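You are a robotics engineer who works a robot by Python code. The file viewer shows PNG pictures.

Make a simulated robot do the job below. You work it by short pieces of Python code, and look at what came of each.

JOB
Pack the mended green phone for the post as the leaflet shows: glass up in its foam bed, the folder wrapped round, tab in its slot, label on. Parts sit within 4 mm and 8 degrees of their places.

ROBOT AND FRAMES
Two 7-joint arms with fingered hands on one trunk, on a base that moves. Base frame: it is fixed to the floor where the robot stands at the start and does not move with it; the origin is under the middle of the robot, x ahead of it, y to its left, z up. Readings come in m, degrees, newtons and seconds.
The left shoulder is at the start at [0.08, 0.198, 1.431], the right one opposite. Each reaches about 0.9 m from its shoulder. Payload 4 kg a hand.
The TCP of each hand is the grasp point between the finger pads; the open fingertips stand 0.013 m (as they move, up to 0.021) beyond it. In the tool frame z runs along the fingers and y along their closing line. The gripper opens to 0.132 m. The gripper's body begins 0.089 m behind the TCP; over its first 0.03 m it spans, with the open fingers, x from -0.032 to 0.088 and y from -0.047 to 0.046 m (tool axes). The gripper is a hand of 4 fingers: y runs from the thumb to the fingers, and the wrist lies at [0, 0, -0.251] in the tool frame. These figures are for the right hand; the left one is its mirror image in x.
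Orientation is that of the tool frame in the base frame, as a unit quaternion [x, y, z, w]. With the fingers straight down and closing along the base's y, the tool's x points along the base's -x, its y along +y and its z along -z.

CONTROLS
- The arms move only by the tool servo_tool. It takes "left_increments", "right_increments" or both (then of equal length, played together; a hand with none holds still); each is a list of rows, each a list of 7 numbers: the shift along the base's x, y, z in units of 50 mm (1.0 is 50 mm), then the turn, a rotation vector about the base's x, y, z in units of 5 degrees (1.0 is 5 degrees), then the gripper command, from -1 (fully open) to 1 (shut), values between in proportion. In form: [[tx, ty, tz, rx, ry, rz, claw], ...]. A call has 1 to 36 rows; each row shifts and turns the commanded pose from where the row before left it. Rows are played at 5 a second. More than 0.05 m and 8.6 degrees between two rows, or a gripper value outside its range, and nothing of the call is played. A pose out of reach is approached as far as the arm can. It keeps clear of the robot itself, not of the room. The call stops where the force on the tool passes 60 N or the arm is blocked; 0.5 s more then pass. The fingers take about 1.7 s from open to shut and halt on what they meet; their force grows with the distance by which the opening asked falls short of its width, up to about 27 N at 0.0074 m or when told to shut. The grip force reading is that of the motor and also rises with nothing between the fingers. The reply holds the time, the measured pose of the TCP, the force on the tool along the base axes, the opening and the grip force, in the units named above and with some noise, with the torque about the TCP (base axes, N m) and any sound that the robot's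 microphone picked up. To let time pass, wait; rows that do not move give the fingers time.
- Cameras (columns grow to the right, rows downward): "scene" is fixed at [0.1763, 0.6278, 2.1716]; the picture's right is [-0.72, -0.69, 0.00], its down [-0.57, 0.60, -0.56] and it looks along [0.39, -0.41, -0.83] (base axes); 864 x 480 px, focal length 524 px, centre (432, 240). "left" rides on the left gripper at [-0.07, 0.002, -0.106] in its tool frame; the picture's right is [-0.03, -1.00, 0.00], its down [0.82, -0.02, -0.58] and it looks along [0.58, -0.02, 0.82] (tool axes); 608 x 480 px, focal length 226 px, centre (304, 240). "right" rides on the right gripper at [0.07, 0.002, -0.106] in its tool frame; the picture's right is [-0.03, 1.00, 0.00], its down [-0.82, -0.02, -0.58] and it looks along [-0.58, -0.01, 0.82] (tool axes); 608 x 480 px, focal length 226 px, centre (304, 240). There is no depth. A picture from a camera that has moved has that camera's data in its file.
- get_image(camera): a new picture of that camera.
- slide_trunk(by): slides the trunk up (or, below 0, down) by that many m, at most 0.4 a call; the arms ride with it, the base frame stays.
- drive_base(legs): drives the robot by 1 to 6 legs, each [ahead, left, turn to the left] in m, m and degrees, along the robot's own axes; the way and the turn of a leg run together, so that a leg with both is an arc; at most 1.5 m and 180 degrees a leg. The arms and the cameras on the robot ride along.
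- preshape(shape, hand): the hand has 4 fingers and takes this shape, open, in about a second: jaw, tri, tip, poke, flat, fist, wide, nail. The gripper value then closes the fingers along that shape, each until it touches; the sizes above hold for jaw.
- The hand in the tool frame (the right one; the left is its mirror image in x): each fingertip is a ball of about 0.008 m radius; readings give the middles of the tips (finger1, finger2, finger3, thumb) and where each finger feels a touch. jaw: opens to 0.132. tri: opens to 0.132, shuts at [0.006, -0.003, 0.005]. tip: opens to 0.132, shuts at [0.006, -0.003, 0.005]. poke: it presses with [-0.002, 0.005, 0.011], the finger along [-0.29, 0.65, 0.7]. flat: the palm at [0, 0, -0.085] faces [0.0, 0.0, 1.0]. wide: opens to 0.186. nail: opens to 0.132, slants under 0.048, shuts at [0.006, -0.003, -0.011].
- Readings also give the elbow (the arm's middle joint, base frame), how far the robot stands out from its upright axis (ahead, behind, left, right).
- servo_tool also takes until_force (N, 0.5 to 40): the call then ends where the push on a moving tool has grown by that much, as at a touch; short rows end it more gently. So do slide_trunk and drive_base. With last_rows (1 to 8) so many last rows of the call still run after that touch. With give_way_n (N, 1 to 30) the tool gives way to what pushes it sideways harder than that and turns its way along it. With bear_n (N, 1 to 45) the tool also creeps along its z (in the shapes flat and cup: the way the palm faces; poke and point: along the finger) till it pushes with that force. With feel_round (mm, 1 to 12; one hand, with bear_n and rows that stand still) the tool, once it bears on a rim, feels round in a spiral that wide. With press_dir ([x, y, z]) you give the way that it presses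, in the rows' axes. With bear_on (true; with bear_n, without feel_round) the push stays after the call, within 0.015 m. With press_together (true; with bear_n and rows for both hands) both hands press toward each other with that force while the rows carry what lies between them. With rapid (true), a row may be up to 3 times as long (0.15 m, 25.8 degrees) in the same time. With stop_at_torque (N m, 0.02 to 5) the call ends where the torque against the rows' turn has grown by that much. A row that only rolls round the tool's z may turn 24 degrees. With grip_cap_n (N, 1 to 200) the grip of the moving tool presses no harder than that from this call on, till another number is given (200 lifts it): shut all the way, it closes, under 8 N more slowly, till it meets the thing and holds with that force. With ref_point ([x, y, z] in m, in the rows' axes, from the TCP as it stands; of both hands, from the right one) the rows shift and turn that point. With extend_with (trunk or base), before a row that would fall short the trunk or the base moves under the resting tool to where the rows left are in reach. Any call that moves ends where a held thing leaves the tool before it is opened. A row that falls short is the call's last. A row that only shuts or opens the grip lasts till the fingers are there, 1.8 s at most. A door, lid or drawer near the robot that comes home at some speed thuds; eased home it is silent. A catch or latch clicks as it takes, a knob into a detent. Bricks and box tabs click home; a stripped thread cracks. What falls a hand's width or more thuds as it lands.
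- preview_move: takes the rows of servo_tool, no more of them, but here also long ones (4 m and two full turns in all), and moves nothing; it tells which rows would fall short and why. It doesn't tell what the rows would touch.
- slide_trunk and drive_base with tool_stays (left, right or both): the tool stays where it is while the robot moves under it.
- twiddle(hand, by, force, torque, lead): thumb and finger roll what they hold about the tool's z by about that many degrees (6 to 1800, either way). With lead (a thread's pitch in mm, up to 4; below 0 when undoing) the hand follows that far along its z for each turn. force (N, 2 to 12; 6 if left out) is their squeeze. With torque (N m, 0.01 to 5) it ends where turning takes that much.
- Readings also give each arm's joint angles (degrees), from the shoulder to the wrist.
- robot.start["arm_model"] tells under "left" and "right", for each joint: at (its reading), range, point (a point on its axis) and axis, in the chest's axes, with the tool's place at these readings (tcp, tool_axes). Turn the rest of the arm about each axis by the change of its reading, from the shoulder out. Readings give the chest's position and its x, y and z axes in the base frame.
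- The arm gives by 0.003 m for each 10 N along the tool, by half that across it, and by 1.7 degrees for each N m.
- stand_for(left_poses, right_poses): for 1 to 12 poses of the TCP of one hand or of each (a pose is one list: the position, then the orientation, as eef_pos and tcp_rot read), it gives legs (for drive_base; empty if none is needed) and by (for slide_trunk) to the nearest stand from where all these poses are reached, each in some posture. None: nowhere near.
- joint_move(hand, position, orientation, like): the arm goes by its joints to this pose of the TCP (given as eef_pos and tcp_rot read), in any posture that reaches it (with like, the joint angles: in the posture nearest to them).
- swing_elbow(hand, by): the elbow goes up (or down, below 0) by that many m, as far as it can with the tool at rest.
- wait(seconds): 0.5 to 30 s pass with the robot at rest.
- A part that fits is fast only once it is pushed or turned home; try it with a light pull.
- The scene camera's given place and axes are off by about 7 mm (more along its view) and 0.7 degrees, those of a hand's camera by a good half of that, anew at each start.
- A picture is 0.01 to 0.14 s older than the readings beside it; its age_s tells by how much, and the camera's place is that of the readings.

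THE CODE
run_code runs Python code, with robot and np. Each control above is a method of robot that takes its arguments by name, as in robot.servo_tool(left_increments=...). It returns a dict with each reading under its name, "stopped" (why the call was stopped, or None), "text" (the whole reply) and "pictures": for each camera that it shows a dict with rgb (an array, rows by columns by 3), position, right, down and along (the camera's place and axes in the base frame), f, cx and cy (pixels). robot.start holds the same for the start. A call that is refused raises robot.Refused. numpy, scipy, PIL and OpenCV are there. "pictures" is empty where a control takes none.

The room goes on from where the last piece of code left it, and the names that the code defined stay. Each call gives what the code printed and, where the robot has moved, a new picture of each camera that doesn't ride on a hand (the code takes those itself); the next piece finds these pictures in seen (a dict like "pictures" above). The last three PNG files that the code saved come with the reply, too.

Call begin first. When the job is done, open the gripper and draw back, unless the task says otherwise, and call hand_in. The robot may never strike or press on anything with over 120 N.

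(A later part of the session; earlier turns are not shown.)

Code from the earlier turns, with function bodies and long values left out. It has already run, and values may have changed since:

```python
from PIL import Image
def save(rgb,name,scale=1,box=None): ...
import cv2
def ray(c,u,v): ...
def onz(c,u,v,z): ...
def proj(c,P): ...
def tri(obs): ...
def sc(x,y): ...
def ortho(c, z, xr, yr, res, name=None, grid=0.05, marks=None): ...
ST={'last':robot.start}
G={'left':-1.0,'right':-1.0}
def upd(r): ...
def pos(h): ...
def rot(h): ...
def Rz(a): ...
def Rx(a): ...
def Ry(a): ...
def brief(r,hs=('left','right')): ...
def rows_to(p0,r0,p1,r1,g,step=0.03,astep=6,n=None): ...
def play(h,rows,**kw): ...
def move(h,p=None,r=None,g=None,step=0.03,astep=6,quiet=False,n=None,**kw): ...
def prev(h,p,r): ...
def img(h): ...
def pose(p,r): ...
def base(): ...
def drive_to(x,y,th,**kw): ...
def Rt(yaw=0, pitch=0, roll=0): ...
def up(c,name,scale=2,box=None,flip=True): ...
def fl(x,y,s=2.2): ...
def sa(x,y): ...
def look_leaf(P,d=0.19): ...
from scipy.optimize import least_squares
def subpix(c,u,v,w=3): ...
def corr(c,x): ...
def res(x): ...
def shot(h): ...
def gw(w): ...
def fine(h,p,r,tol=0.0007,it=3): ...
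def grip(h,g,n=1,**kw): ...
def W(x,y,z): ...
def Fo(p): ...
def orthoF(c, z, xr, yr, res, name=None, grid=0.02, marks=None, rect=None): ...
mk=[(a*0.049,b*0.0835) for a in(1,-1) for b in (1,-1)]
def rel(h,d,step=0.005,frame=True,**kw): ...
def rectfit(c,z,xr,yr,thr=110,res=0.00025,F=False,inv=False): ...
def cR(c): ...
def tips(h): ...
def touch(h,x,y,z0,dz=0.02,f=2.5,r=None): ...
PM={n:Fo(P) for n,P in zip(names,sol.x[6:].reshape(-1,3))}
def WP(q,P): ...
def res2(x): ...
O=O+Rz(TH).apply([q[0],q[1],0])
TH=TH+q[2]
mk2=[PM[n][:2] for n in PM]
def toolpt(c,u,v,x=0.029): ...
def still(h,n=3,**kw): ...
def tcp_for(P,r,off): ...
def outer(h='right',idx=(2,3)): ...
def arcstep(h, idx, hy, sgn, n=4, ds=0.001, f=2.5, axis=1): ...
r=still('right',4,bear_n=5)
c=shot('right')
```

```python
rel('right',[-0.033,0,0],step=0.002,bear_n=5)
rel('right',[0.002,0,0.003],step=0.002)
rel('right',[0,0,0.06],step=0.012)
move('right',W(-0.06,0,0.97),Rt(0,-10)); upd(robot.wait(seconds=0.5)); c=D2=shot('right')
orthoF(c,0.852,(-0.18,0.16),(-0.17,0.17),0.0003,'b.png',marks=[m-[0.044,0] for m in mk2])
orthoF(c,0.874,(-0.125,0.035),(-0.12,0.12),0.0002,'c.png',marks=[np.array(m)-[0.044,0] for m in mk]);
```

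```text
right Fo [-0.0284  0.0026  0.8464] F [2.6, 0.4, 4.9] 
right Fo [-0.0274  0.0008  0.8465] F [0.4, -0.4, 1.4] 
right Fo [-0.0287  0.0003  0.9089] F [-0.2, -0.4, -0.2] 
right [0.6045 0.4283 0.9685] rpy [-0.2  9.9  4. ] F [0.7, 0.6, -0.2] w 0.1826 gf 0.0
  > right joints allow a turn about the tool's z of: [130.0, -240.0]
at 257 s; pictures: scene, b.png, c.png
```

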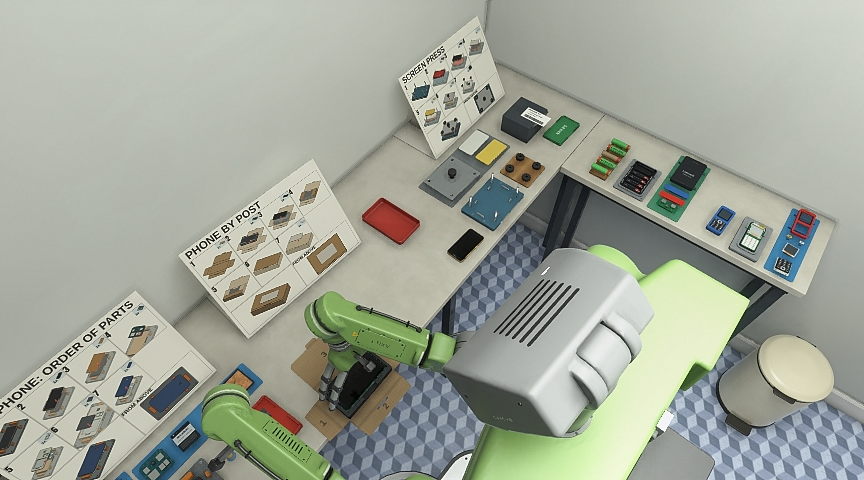

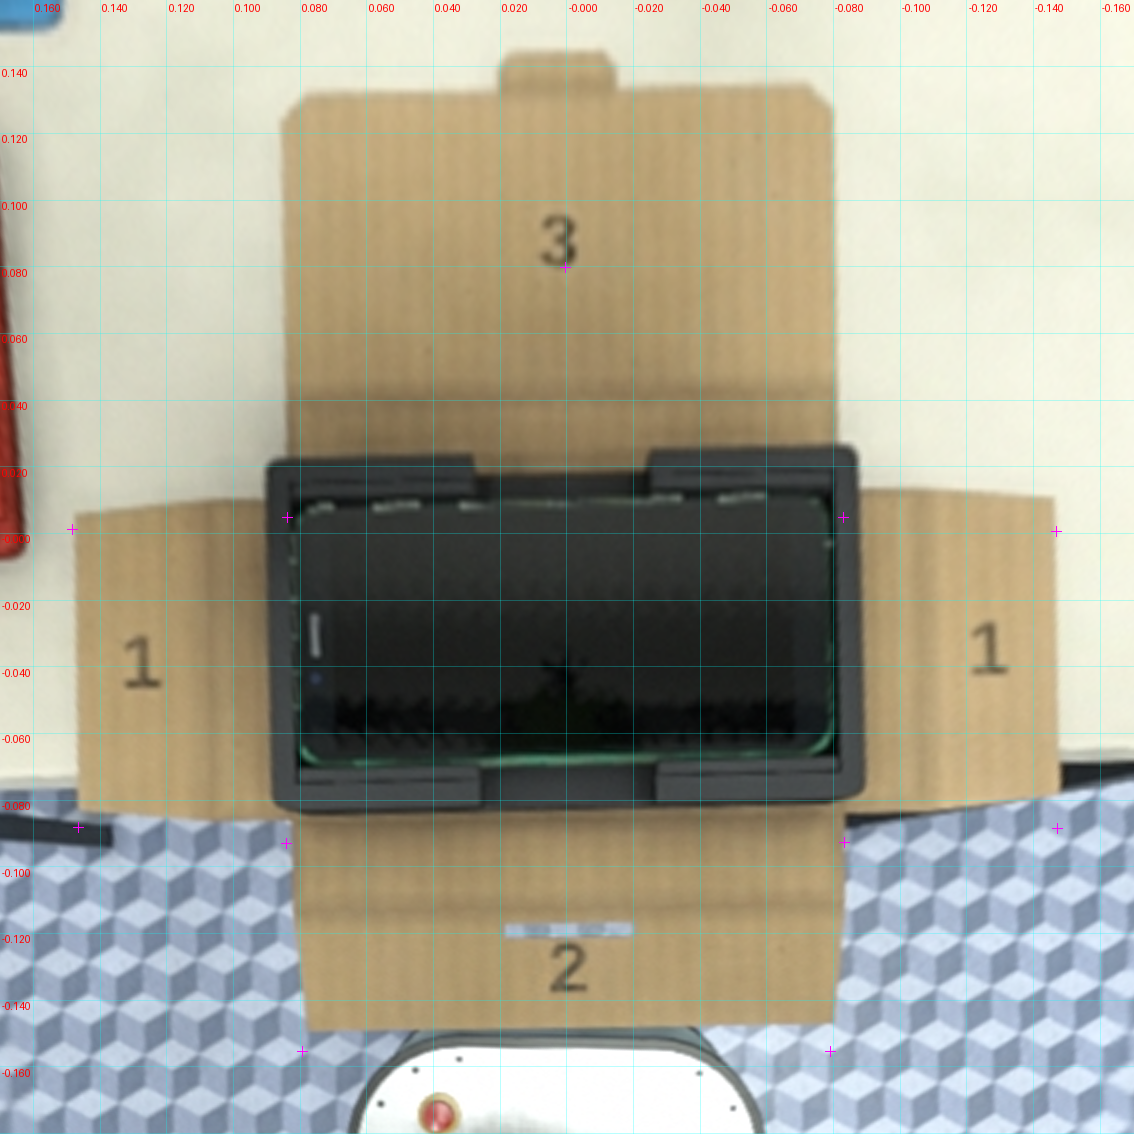

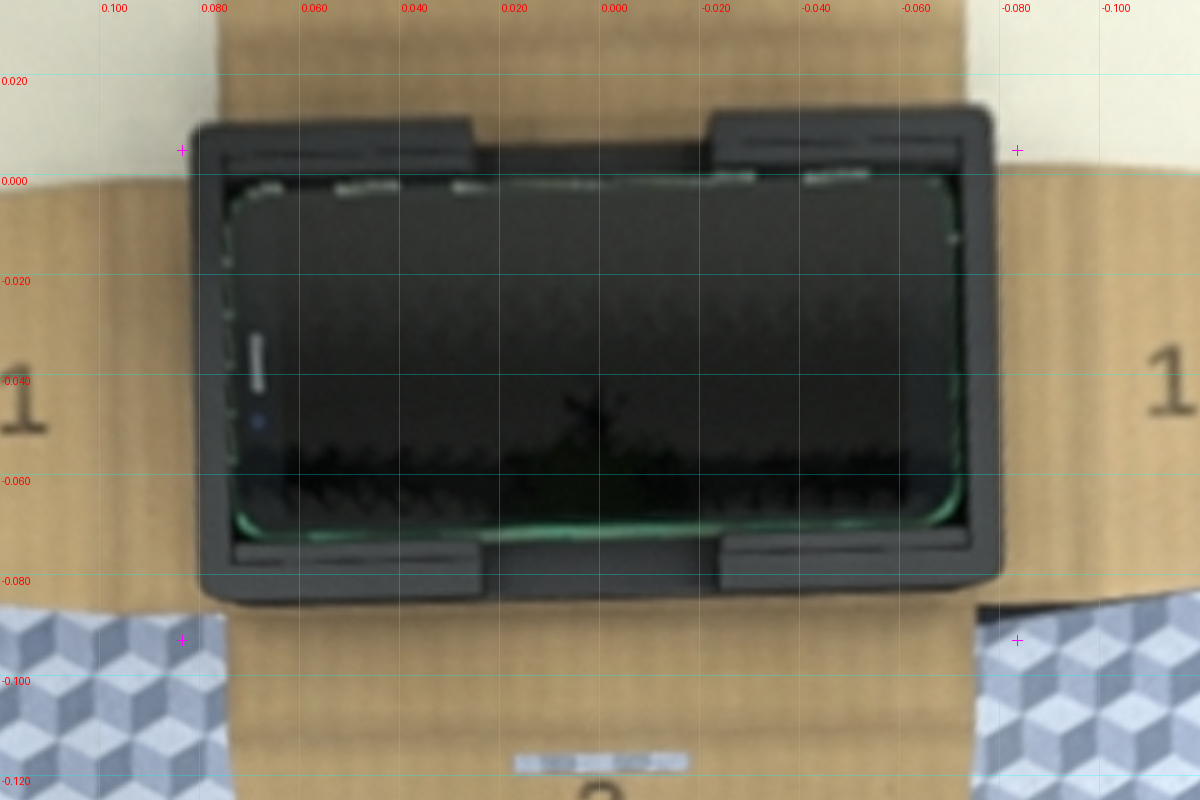

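```python
move('right',W(-0.018,0.0005,0.91),Rt(1,0),step=0.02)
move('right',W(-0.018,0.0005,0.853),Rt(1,0),step=0.012)
r=play('right',[[0,0,-0.001/0.05,0,0,0,G['right']]]*12,until_force=2.5)
r=still('right',4,bear_n=5); print(tips('right'))
rel('right',[-0.013,0,0],step=0.0015,bear_n=5)
rel('right',[0.001,0,0.004],step=0.002)
rel('right',[0,0,0.06],step=0.012)
move('right',W(-0.07,0,0.97),Rt(0,-10)); upd(robot.wait(seconds=0.5)); c=D2=shot('right')
def fitfolder(c,q0,use,z=0.852,it=3):
    q=np.array(q0,float)
    for k in range(it):
        ob=[]
        for n in use:
            u,v=proj(c,WP(q,PM[n]))
            g=np.asarray(c['rgb']).astype(np.float32)[:,:,2]
            pt=np.array([[[u-0.5,v-0.5]]],np.float32); cv2.cornerSubPix(g,pt,(4,4),(-1,-1),(3,40,0.01)); ob.append((n,pt[0,0]+0.5))
        s=least_squares(lambda x:np.concatenate([proj(c,WP(x,PM[n]))-p for n,p in ob]),q,loss='soft_l1',f_scale=0.5); q=s.x
    return q,np.abs(s.fun).round(1)
PM['lF']=np.array([0.0447,0.147,0.852]);PM['lN']=np.array([-0.0445,0.147,0.852])
q,e=fitfolder(c,[-0.046,0,1],['lF','lN','rF','rN','LN','RN','FL','FR']); print(q,e)
def setframe(q):
    global O,TH
    O=O+Rz(TH).apply([q[0],q[1],0]); TH=TH+q[2]; print('frame',O,TH)
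setframe(q)
orthoF(c,0.852,(-0.13,0.2),(-0.17,0.17),0.0003,'b.png',marks=mk2);
```

```text
right [0.6478 0.4331 0.911 ] rpy [0.2 0.1 5.4] F [0.3, -0.1, 0.4] w 0.1826 gf 0.1
  > right joints allow a turn about the tool's z of: [100.0, -250.0]
right [0.6446 0.4335 0.8519] rpy [0.2 0.1 5.4] F [0.2, 0.5, 0.1] w 0.1826 gf 0.0
  > right joints allow a turn about the tool's z of: [90.0, -250.0]
[[-0.0407  0.1023  0.8584]
 [-0.005   0.1024  0.8582]
 [-0.0008 -0.1004  0.8586]
 [-0.0368 -0.099   0.86  ]]
right Fo [-0.0301  0.0013  0.8475] F [0.9, 1.5, 5.4] 
right Fo [-0.03    0.0007  0.8481] F [0.0, 0.6, 0.5] 
right Fo [-0.0321  0.0004  0.9075] F [-0.9, 0.1, -0.3] 
right [0.5929 0.428  0.9713] rpy [-0.3 10.   4.2] F [0.3, -1.2, -0.1] w 0.1808 gf 0.0
  > right joints allow a turn about the tool's z of: [120.0, -250.0]
[-0.0455 -0.0011  0.9547] [0.4 0.5 0.3 0.1 0.  0.2 0.9 2.8 1.7 1.3 0.2 0.1 0.3 0.2 1.2 0.3]
frame [0.6185 0.4285 0.    ] 5.169434056063064
at 270 s; pictures: scene, b.png
```

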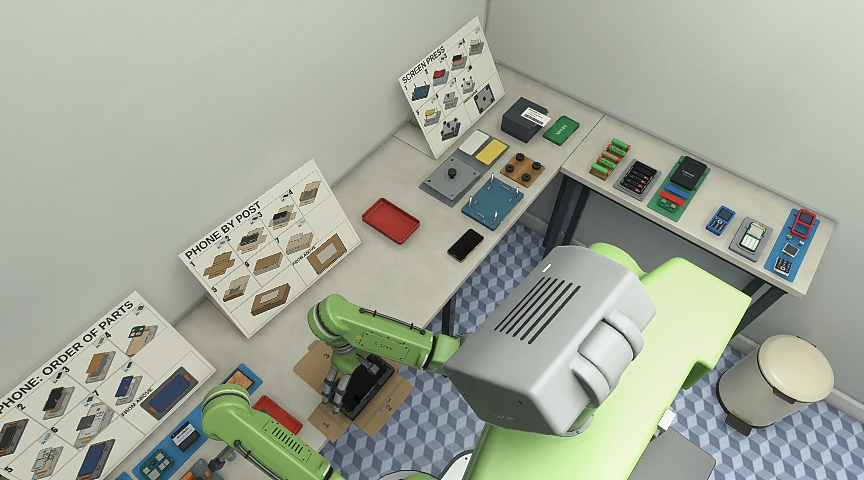

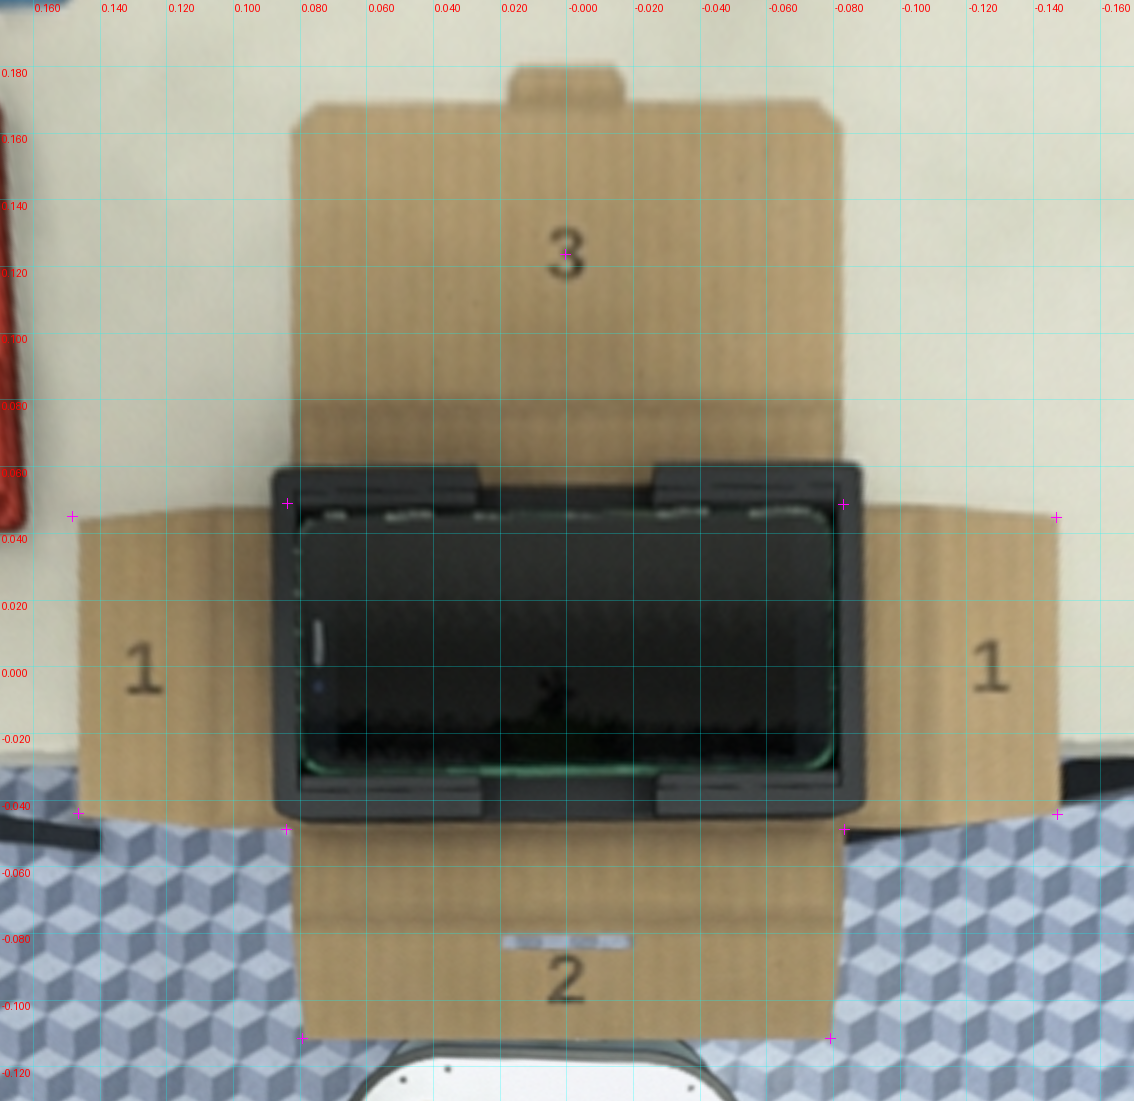

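```python
move('right',W(0.0,-0.2,0.99),Rt(90,0))
drive_to(0.07,0.38,5.2); brief(ST['last'])
move('left',Rz(0).apply(W(-0.08,0.04,0.99)),Rt(90,0,-30),g=-1)
move('right',W(-0.08,-0.16,0.96),Rt(90,0))
for sh in ['flat','fist','poke']:
    r=upd(robot.preshape(shape=sh,hand='right')); print(sh,r['right_grip_width'],r['right_fingertips'])
    c=shot('left'); a=Image.fromarray(c['rgb']).rotate(180).crop((170,60,440,330)).resize((810,810),Image.BICUBIC)
    c=shot('right'); b=Image.fromarray(c['rgb']).rotate(180).resize((1026,810),Image.BICUBIC)
    I=Image.new('RGB',(1836,810)); I.paste(a,(0,0)); I.paste(b,(810,0)); I.resize((1377,608)).save(sh+'.png')
```

```text
right [0.6373 0.2283 0.9892] rpy [ 0.2 -0.1 95.1] F [-0.3, -0.2, -0.4] w 0.1808 gf 0.1
  > right joints allow a turn about the tool's z of: [240.0, -130.0]
base [0.0745, 0.3848, 5.1] None
left [0.5252 0.6706 0.9876] rpy [ 0.1  0.1 95.4] F [0.2, -0.1, -0.2] w 0.0701 gf 0.1
right [0.5499 0.2181 0.9891] rpy [ 0.3  0.1 96.3] F [0.1, 0.4, 0.2] w 0.1808 gf 0.1
left [0.5305 0.4609 0.9909] rpy [ 0.1 29.9 95.5] F [-0.5, -0.1, -0.4] w 0.1315 gf 0.1
  > left joints allow a turn about the tool's z of: [140.0, -200.0]
right [0.5548 0.2646 0.9601] rpy [ 0.2 -0.  95.3] F [0.7, 0.2, -0.7] w 0.1808 gf 0.0
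  > right joints allow a turn about the tool's z of: [230.0, -140.0]
flat 0.0005 [[0.0184, 0.0309, 0.0161], [-0.0177, 0.0163, 0.0152], [-0.0178, -0.0157, 0.0153], [0.0178, 0.0221, 0.0027]]
fist 0.0005 [[0.0178, 0.0, 0.0081], [-0.0179, 0.0037, 0.0091], [-0.0188, -0.0035, 0.008], [0.018, -0.0061, 0.0021]]
poke 0.0005 [[0.0177, 0.0099, -0.0291], [-0.0183, 0.0101, -0.0303], [-0.0178, -0.0084, -0.031], [0.001, 0.0039, 0.0052]]
at 282 s; pictures: scene, flat.png, fist.png, poke.png
```

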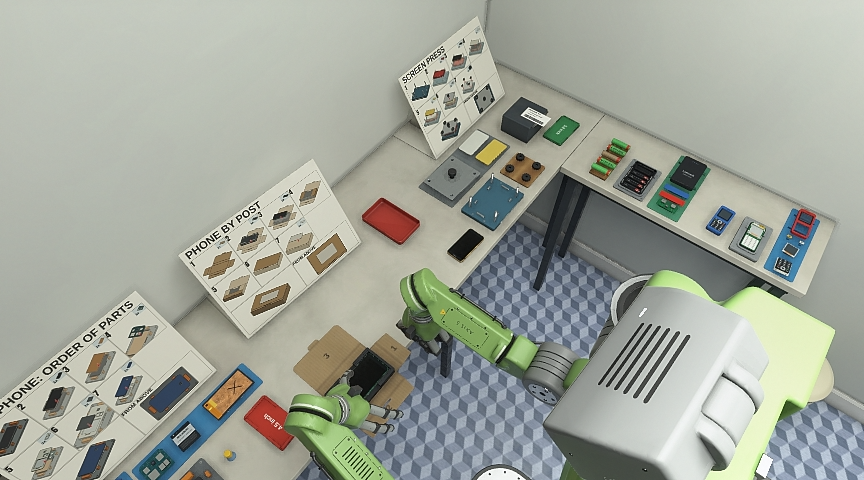

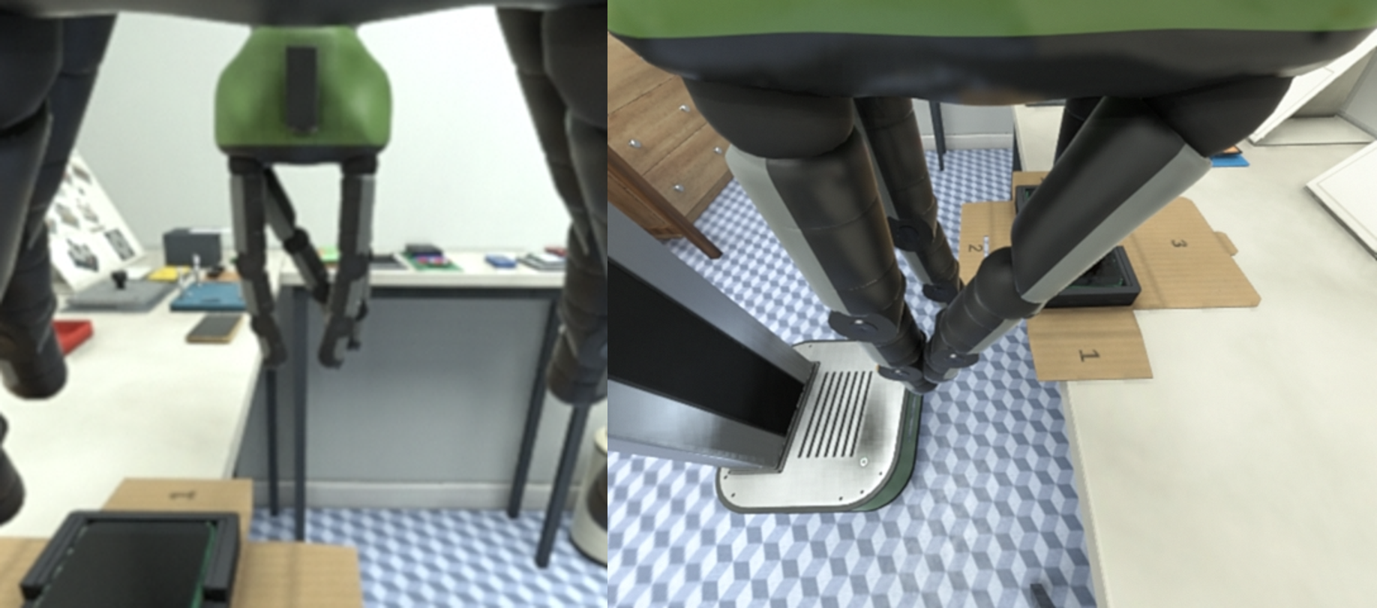

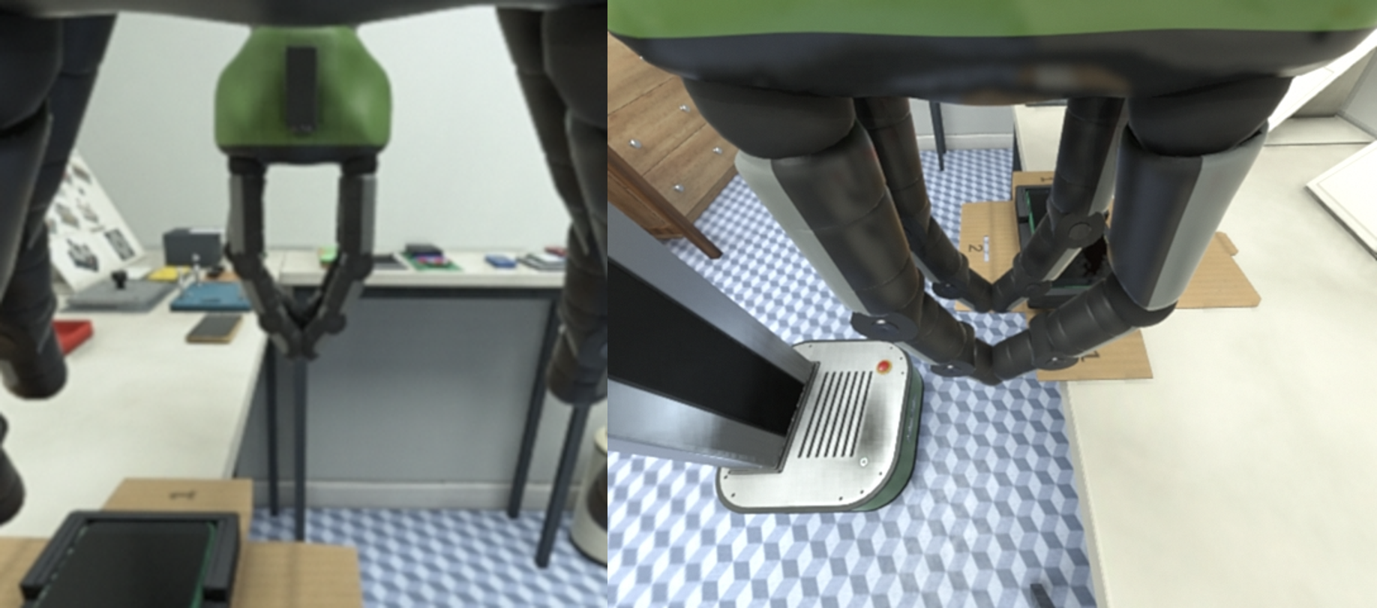

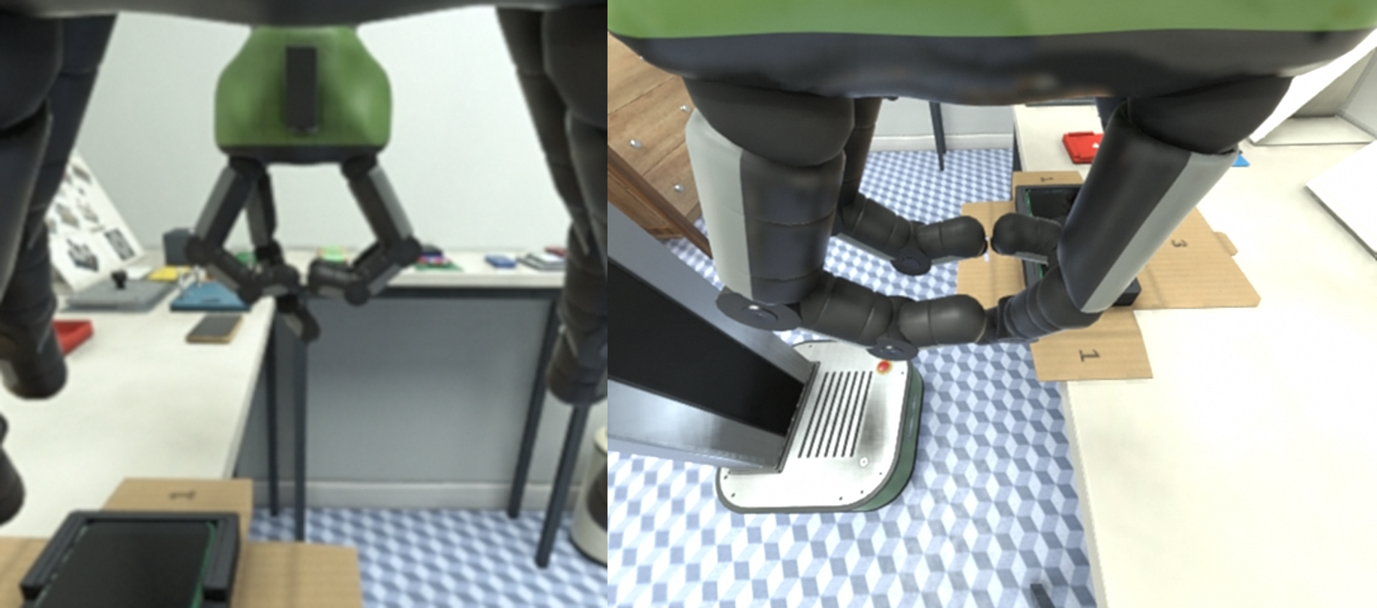

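```python
r=upd(robot.preshape(shape='jaw',hand='right')); G['right']=gw(0.065)
G['left']=gw(0.070)
move('left',W(0.0,0.052,0.93),Rt(90,0),step=0.02); still('left',2)
move('left',W(0.001,0.052,0.893),Rt(90,0),step=0.012)
r=play('left',[[0,0,-0.001/0.05,0,0,0,G['left']]]*15,until_force=2.5)
r=still('left',6,bear_n=6,bear_on=True); brief(r,('left',)); print(tips('left'))
rr=Rt(90,55); offI=np.array([-0.018,0.0405,0.005])   # inner lower tip (finger2)
move('right',tcp_for(W(-0.085,-0.135,0.90),rr,offI),rr,step=0.02)
print(tips('right'),ST['last']['right_joint angles'])
move('right',tcp_for(W(-0.075,-0.130,0.833),rr,offI),rr,step=0.015)
print(tips('right'),ST['last']['right_joint angles'])
move('right',tcp_for(W(-0.034,-0.130,0.833),rr,offI),rr,step=0.004,until_force=2.5)
print(tips('right'))
c=shot('right'); up(c,'a.png',2)
c=shot('left'); up(c,'b.png',2)
```

```text
left [0.6142 0.4789 0.931 ] rpy [ 0.1  0.1 94.9] F [-0.4, -0.9, -0.6] w 0.0706 gf 0.0
  > left joints allow a turn about the tool's z of: [150.0, -200.0]
left [0.6157 0.4809 0.8924] rpy [ 0.   0.  94.9] F [0.8, -0.1, 0.8] w 0.0705 gf 0.0
  > left joints allow a turn about the tool's z of: [160.0, -190.0]
left [0.6174 0.4812 0.8863] rpy [-0.4 -0.1 95. ] F [-1.0, -0.1, 6.3] w 0.0702 gf 0.1
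  > left joints allow a turn about the tool's z of: [160.0, -190.0]
[[-0.0404  0.0706  0.881 ]
 [-0.0392  0.0344  0.8809]
 [ 0.0456  0.0343  0.8816]
 [ 0.0472  0.0708  0.8812]]
right [0.5671 0.2697 0.939 ] rpy [-54.8   0.1  95.1] F [-0.2, 0.6, 0.1] w 0.0644 gf 0.0
  > right joints allow a turn about the tool's z of: [160.0, -200.0]
[[-0.0843 -0.172   0.9034]
 [-0.0847 -0.1356  0.9032]
 [-0.0383 -0.1357  0.9684]
 [-0.0378 -0.1714  0.9687]] [-12.2, -41.3, 33.4, 95.2, 151.8, 40.1, 11.6]
right [0.5764 0.2765 0.8686] rpy [-55.   -0.2  95.2] F [0.2, 0.7, -0.1] w 0.0649 gf 0.1
  > right joints allow a turn about the tool's z of: [150.0, -290.0]
[[-0.0743 -0.1658  0.8328]
 [-0.0747 -0.1294  0.8329]
 [-0.0285 -0.1299  0.8982]
 [-0.028  -0.1656  0.8983]] [-12.9, -31.8, 24.6, 83.6, 146.7, 28.1, 24.7]
right [0.6165 0.2801 0.8691] rpy [-55.3   0.1  95.1] F [0.2, 0.3, 0.9] w 0.0649 gf 0.1
  > right joints allow a turn about the tool's z of: [150.0, -290.0]
[[-0.0338 -0.166   0.8333]
 [-0.0342 -0.1296  0.8331]
 [ 0.0116 -0.1298  0.8987]
 [ 0.0121 -0.1655  0.899 ]]
at 297 s; pictures: scene, a.png, b.png
```

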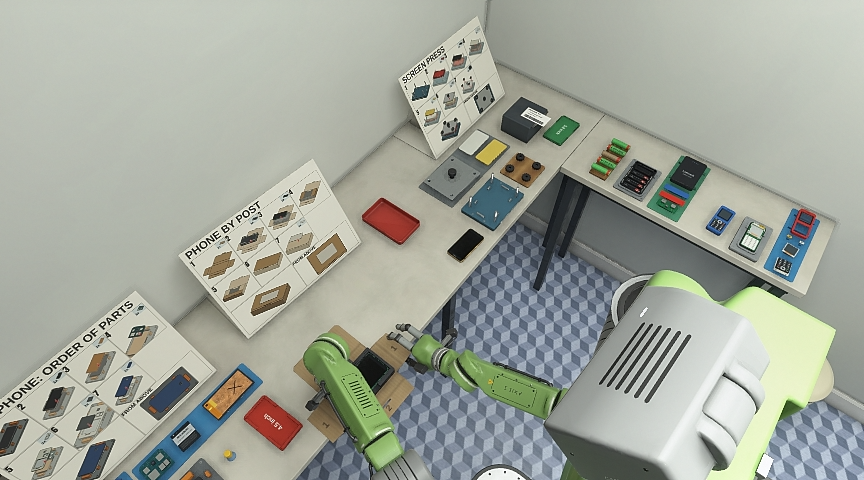

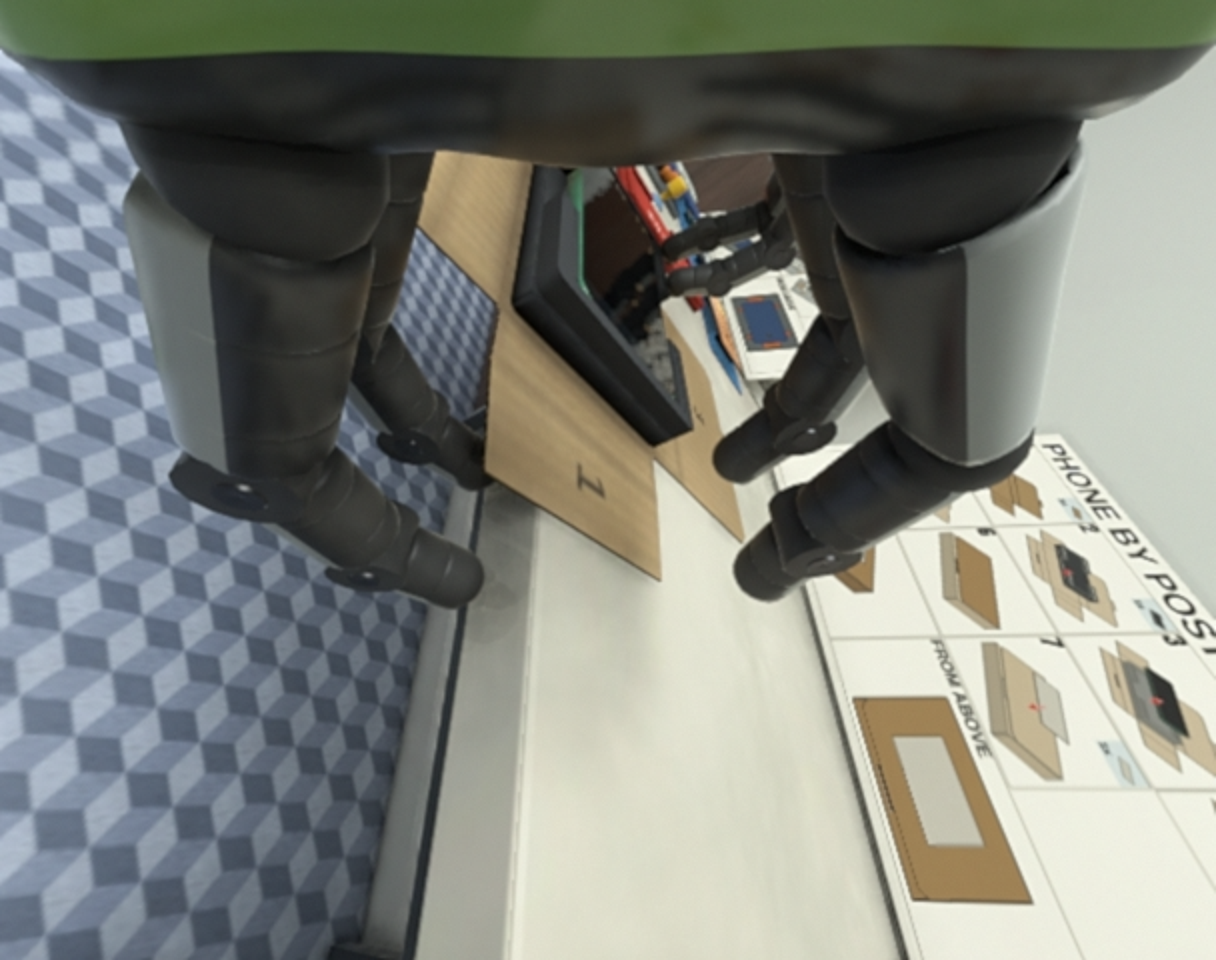

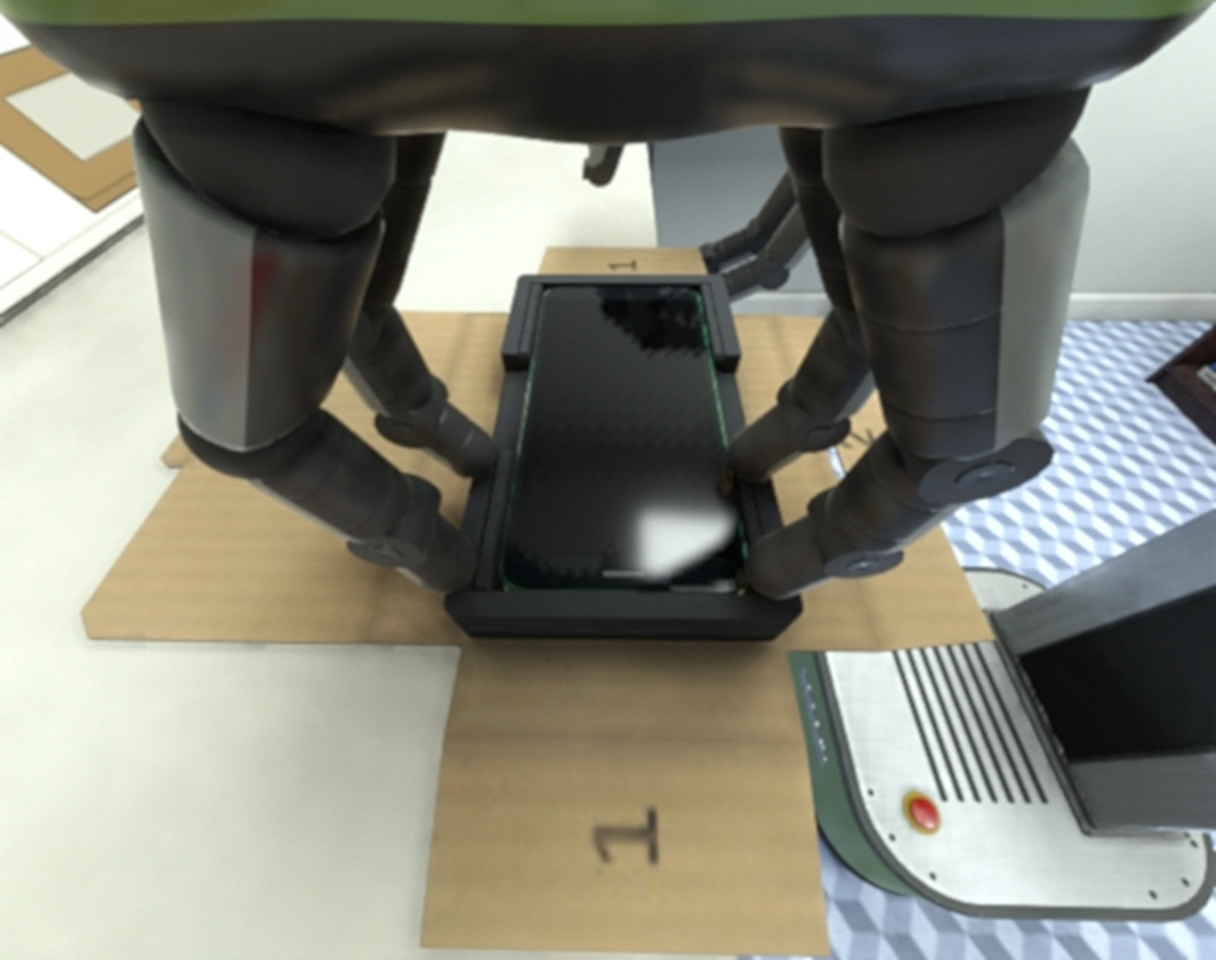

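```python
ZT=0.851
def path(h,pts,r,off,step=0.004,show=True,**kw):
    rows=[];p=pos(h);r0=rot(h)
    for P in pts:
        q=tcp_for(W(*P),r,off); rows+=rows_to(p,r0,q,r,G[h],step,4); p=q;r0=r
    res=play(h,rows,**kw)
    if show:
        print(h,'pt',Fo(pos(h)+rot(h).apply(off)),'F',Rz(-TH).apply(res[h+'_force']).round(1),[t is not None for t in (res.get(h+'_touch') or [])],res['stopped'] or '')
        for l in res['text'].split('\n'):
            k=l.split(':')[0]
            if not(k.startswith('left_') or k.startswith('right_') or 'joints allow' in k or k in('t','trunk travel left (down, up)','robot x, y, heading','stands out','chest position','chest axes')): print('  >',l)
    return res
def both(name='a.png',s=1.25):
    a=Image.fromarray(shot('left')['rgb']).rotate(180); b=Image.fromarray(shot('right')['rgb']).rotate(180)
    I=Image.new('RGB',(1216,480)); I.paste(a,(0,0)); I.paste(b,(608,0)); I.resize((int(1216*s),int(480*s)),Image.BICUBIC).save(name)
path('right',[(-0.033,-0.130,ZT-0.005),(-0.033,-0.128,ZT+0.016)],rr,offI,step=0.003)
both('a.png')
path('right',[(-0.025,-0.122,ZT+0.027),(-0.022,-0.1135,ZT+0.036)],rr,offI,step=0.003)
both('b.png')
```

```text
right pt [-0.0324 -0.1297  0.8667] F [0.9 0.7 0. ] [False, True, False, False] 
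right pt [-0.0239 -0.1133  0.8883] F [-0.6 -0.8  0.1] [False, True, False, False]
at 303 s; pictures: scene, a.png, b.png
```

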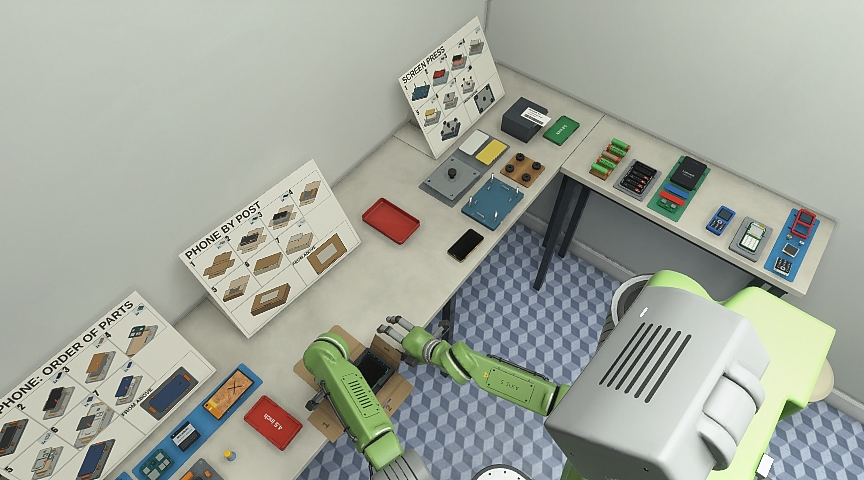

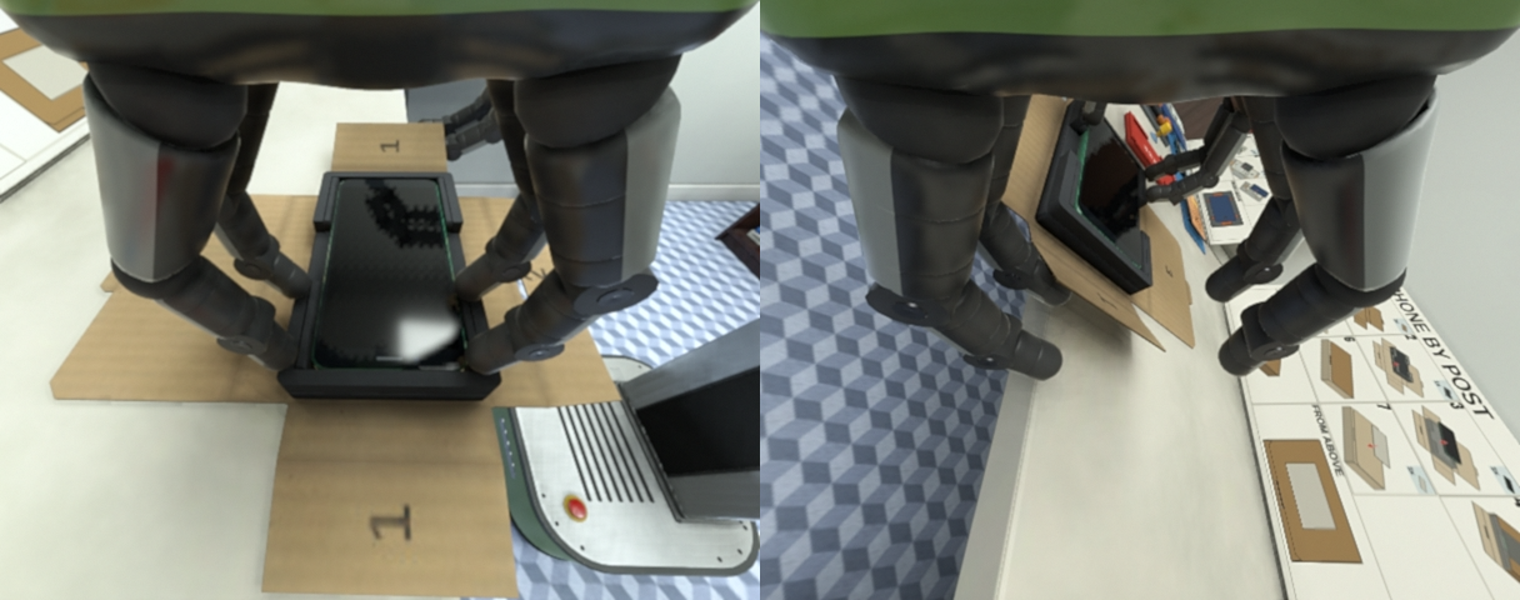

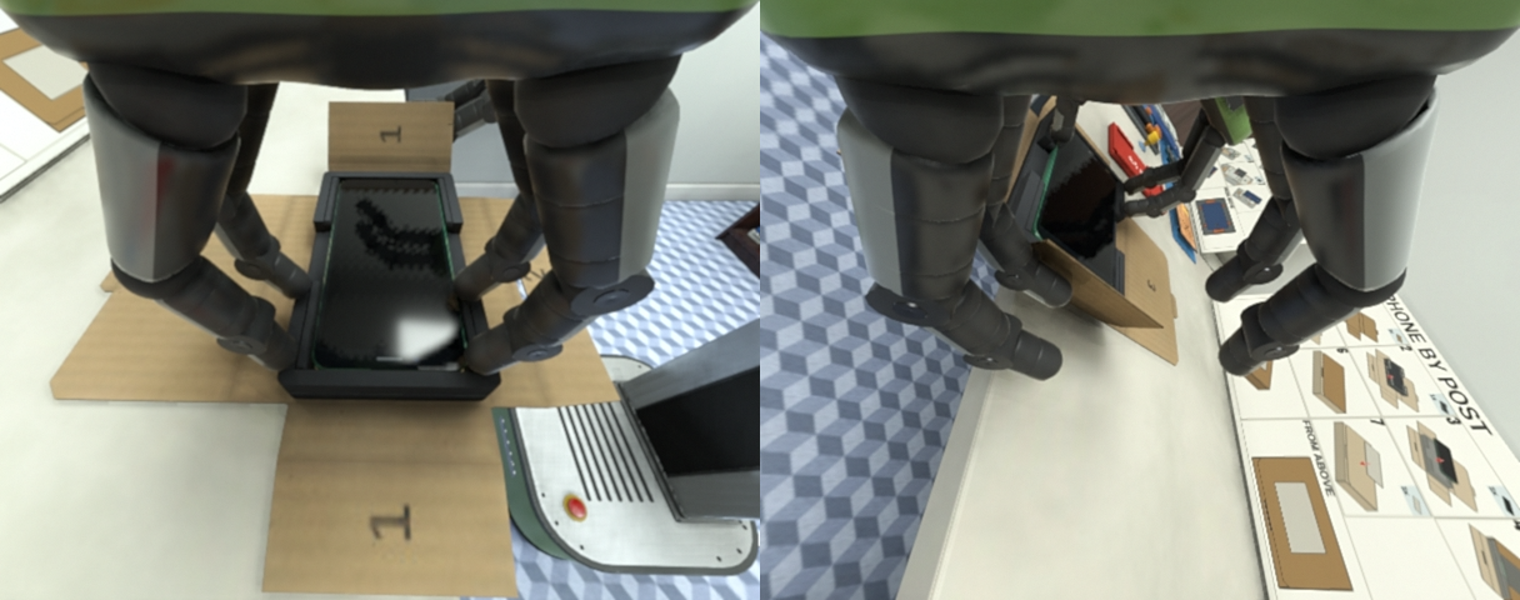

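```python
path('right',[(-0.02,-0.102,ZT+0.043),(-0.02,-0.0915,ZT+0.047),(-0.02,-0.0795,ZT+0.049)],rr,offI,step=0.003,until_force=4)
both('a.png')
path('right',[(-0.02,-0.0685,ZT+0.045),(-0.02,-0.062,ZT+0.038)],rr,offI,step=0.002,until_force=4)
both('b.png')
```

```text
right pt [-0.0186 -0.0798  0.8981] F [ 0.2 -1.5 -0.5] [False, True, False, False] 
right pt [-0.0207 -0.0619  0.8899] F [ 0.3 -0.1  0. ] [False, True, False, False]
at 309 s; pictures: scene, a.png, b.png
```

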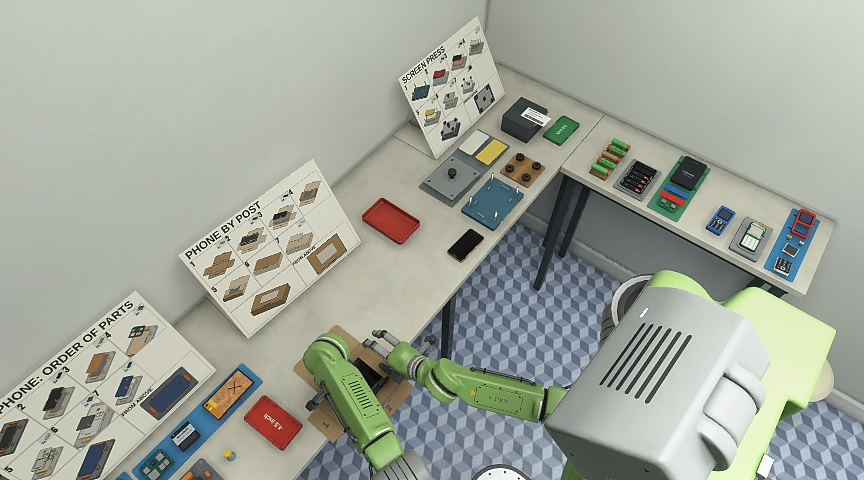

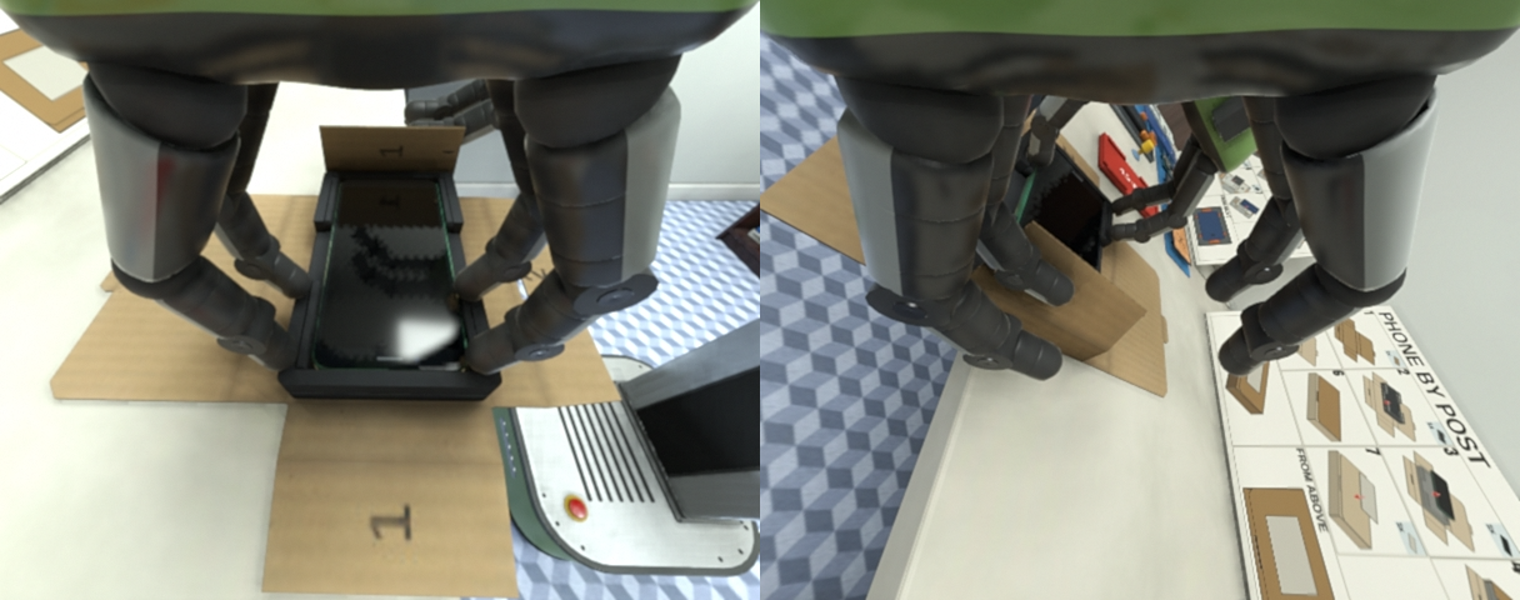

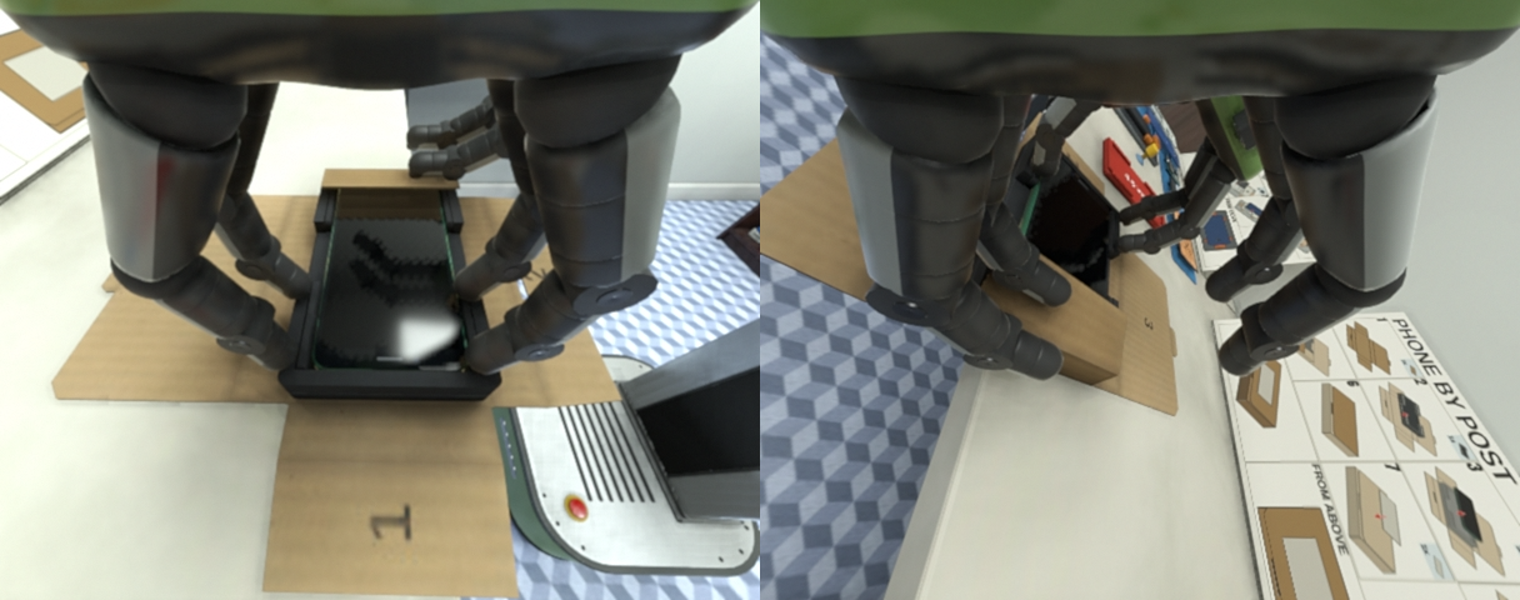

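```python
path('right',[(-0.012,-0.066,ZT+0.038),(-0.012,-0.068,ZT+0.028)],rr,offI,step=0.0015,until_force=3)
r=still('right',15,bear_n=6,press_dir=[0,0,-1]); print(tips('right'),r['right_force'],r['left_force'])
both('a.png')
path('right',[(-0.015,-0.068,ZT+0.045),(-0.02,-0.085,ZT+0.062),(-0.02,-0.13,ZT+0.075)],rr,offI,step=0.004)
upd(robot.wait(seconds=2))
both('b.png')
E1=shot('right');E1l=shot('left')
```

```text
right pt [-0.0108 -0.0661  0.8848] F [ 0.4 -0.8  0.7] [False, True, False, False] stopped in row 13 (right hand): the force on the tool changed by as much as was asked; the commanded pose now lies on the row's line, as far along as the tool got
  > stopped in row 13 (right hand): the force on the tool changed by as much as was asked; the commanded pose now lies on the row's line, as far along as the tool got
[[-0.011  -0.1016  0.882 ]
 [-0.0106 -0.0656  0.884 ]
 [ 0.0349 -0.0657  0.9474]
 [ 0.0353 -0.1014  0.9475]] [0.9, 0.3, 6.3] [-5.2, -0.5, 8.4]
right pt [-0.0201 -0.1302  0.9245] F [ 0.3 -0.   0. ] []
at 323 s; pictures: scene, a.png, b.png
```

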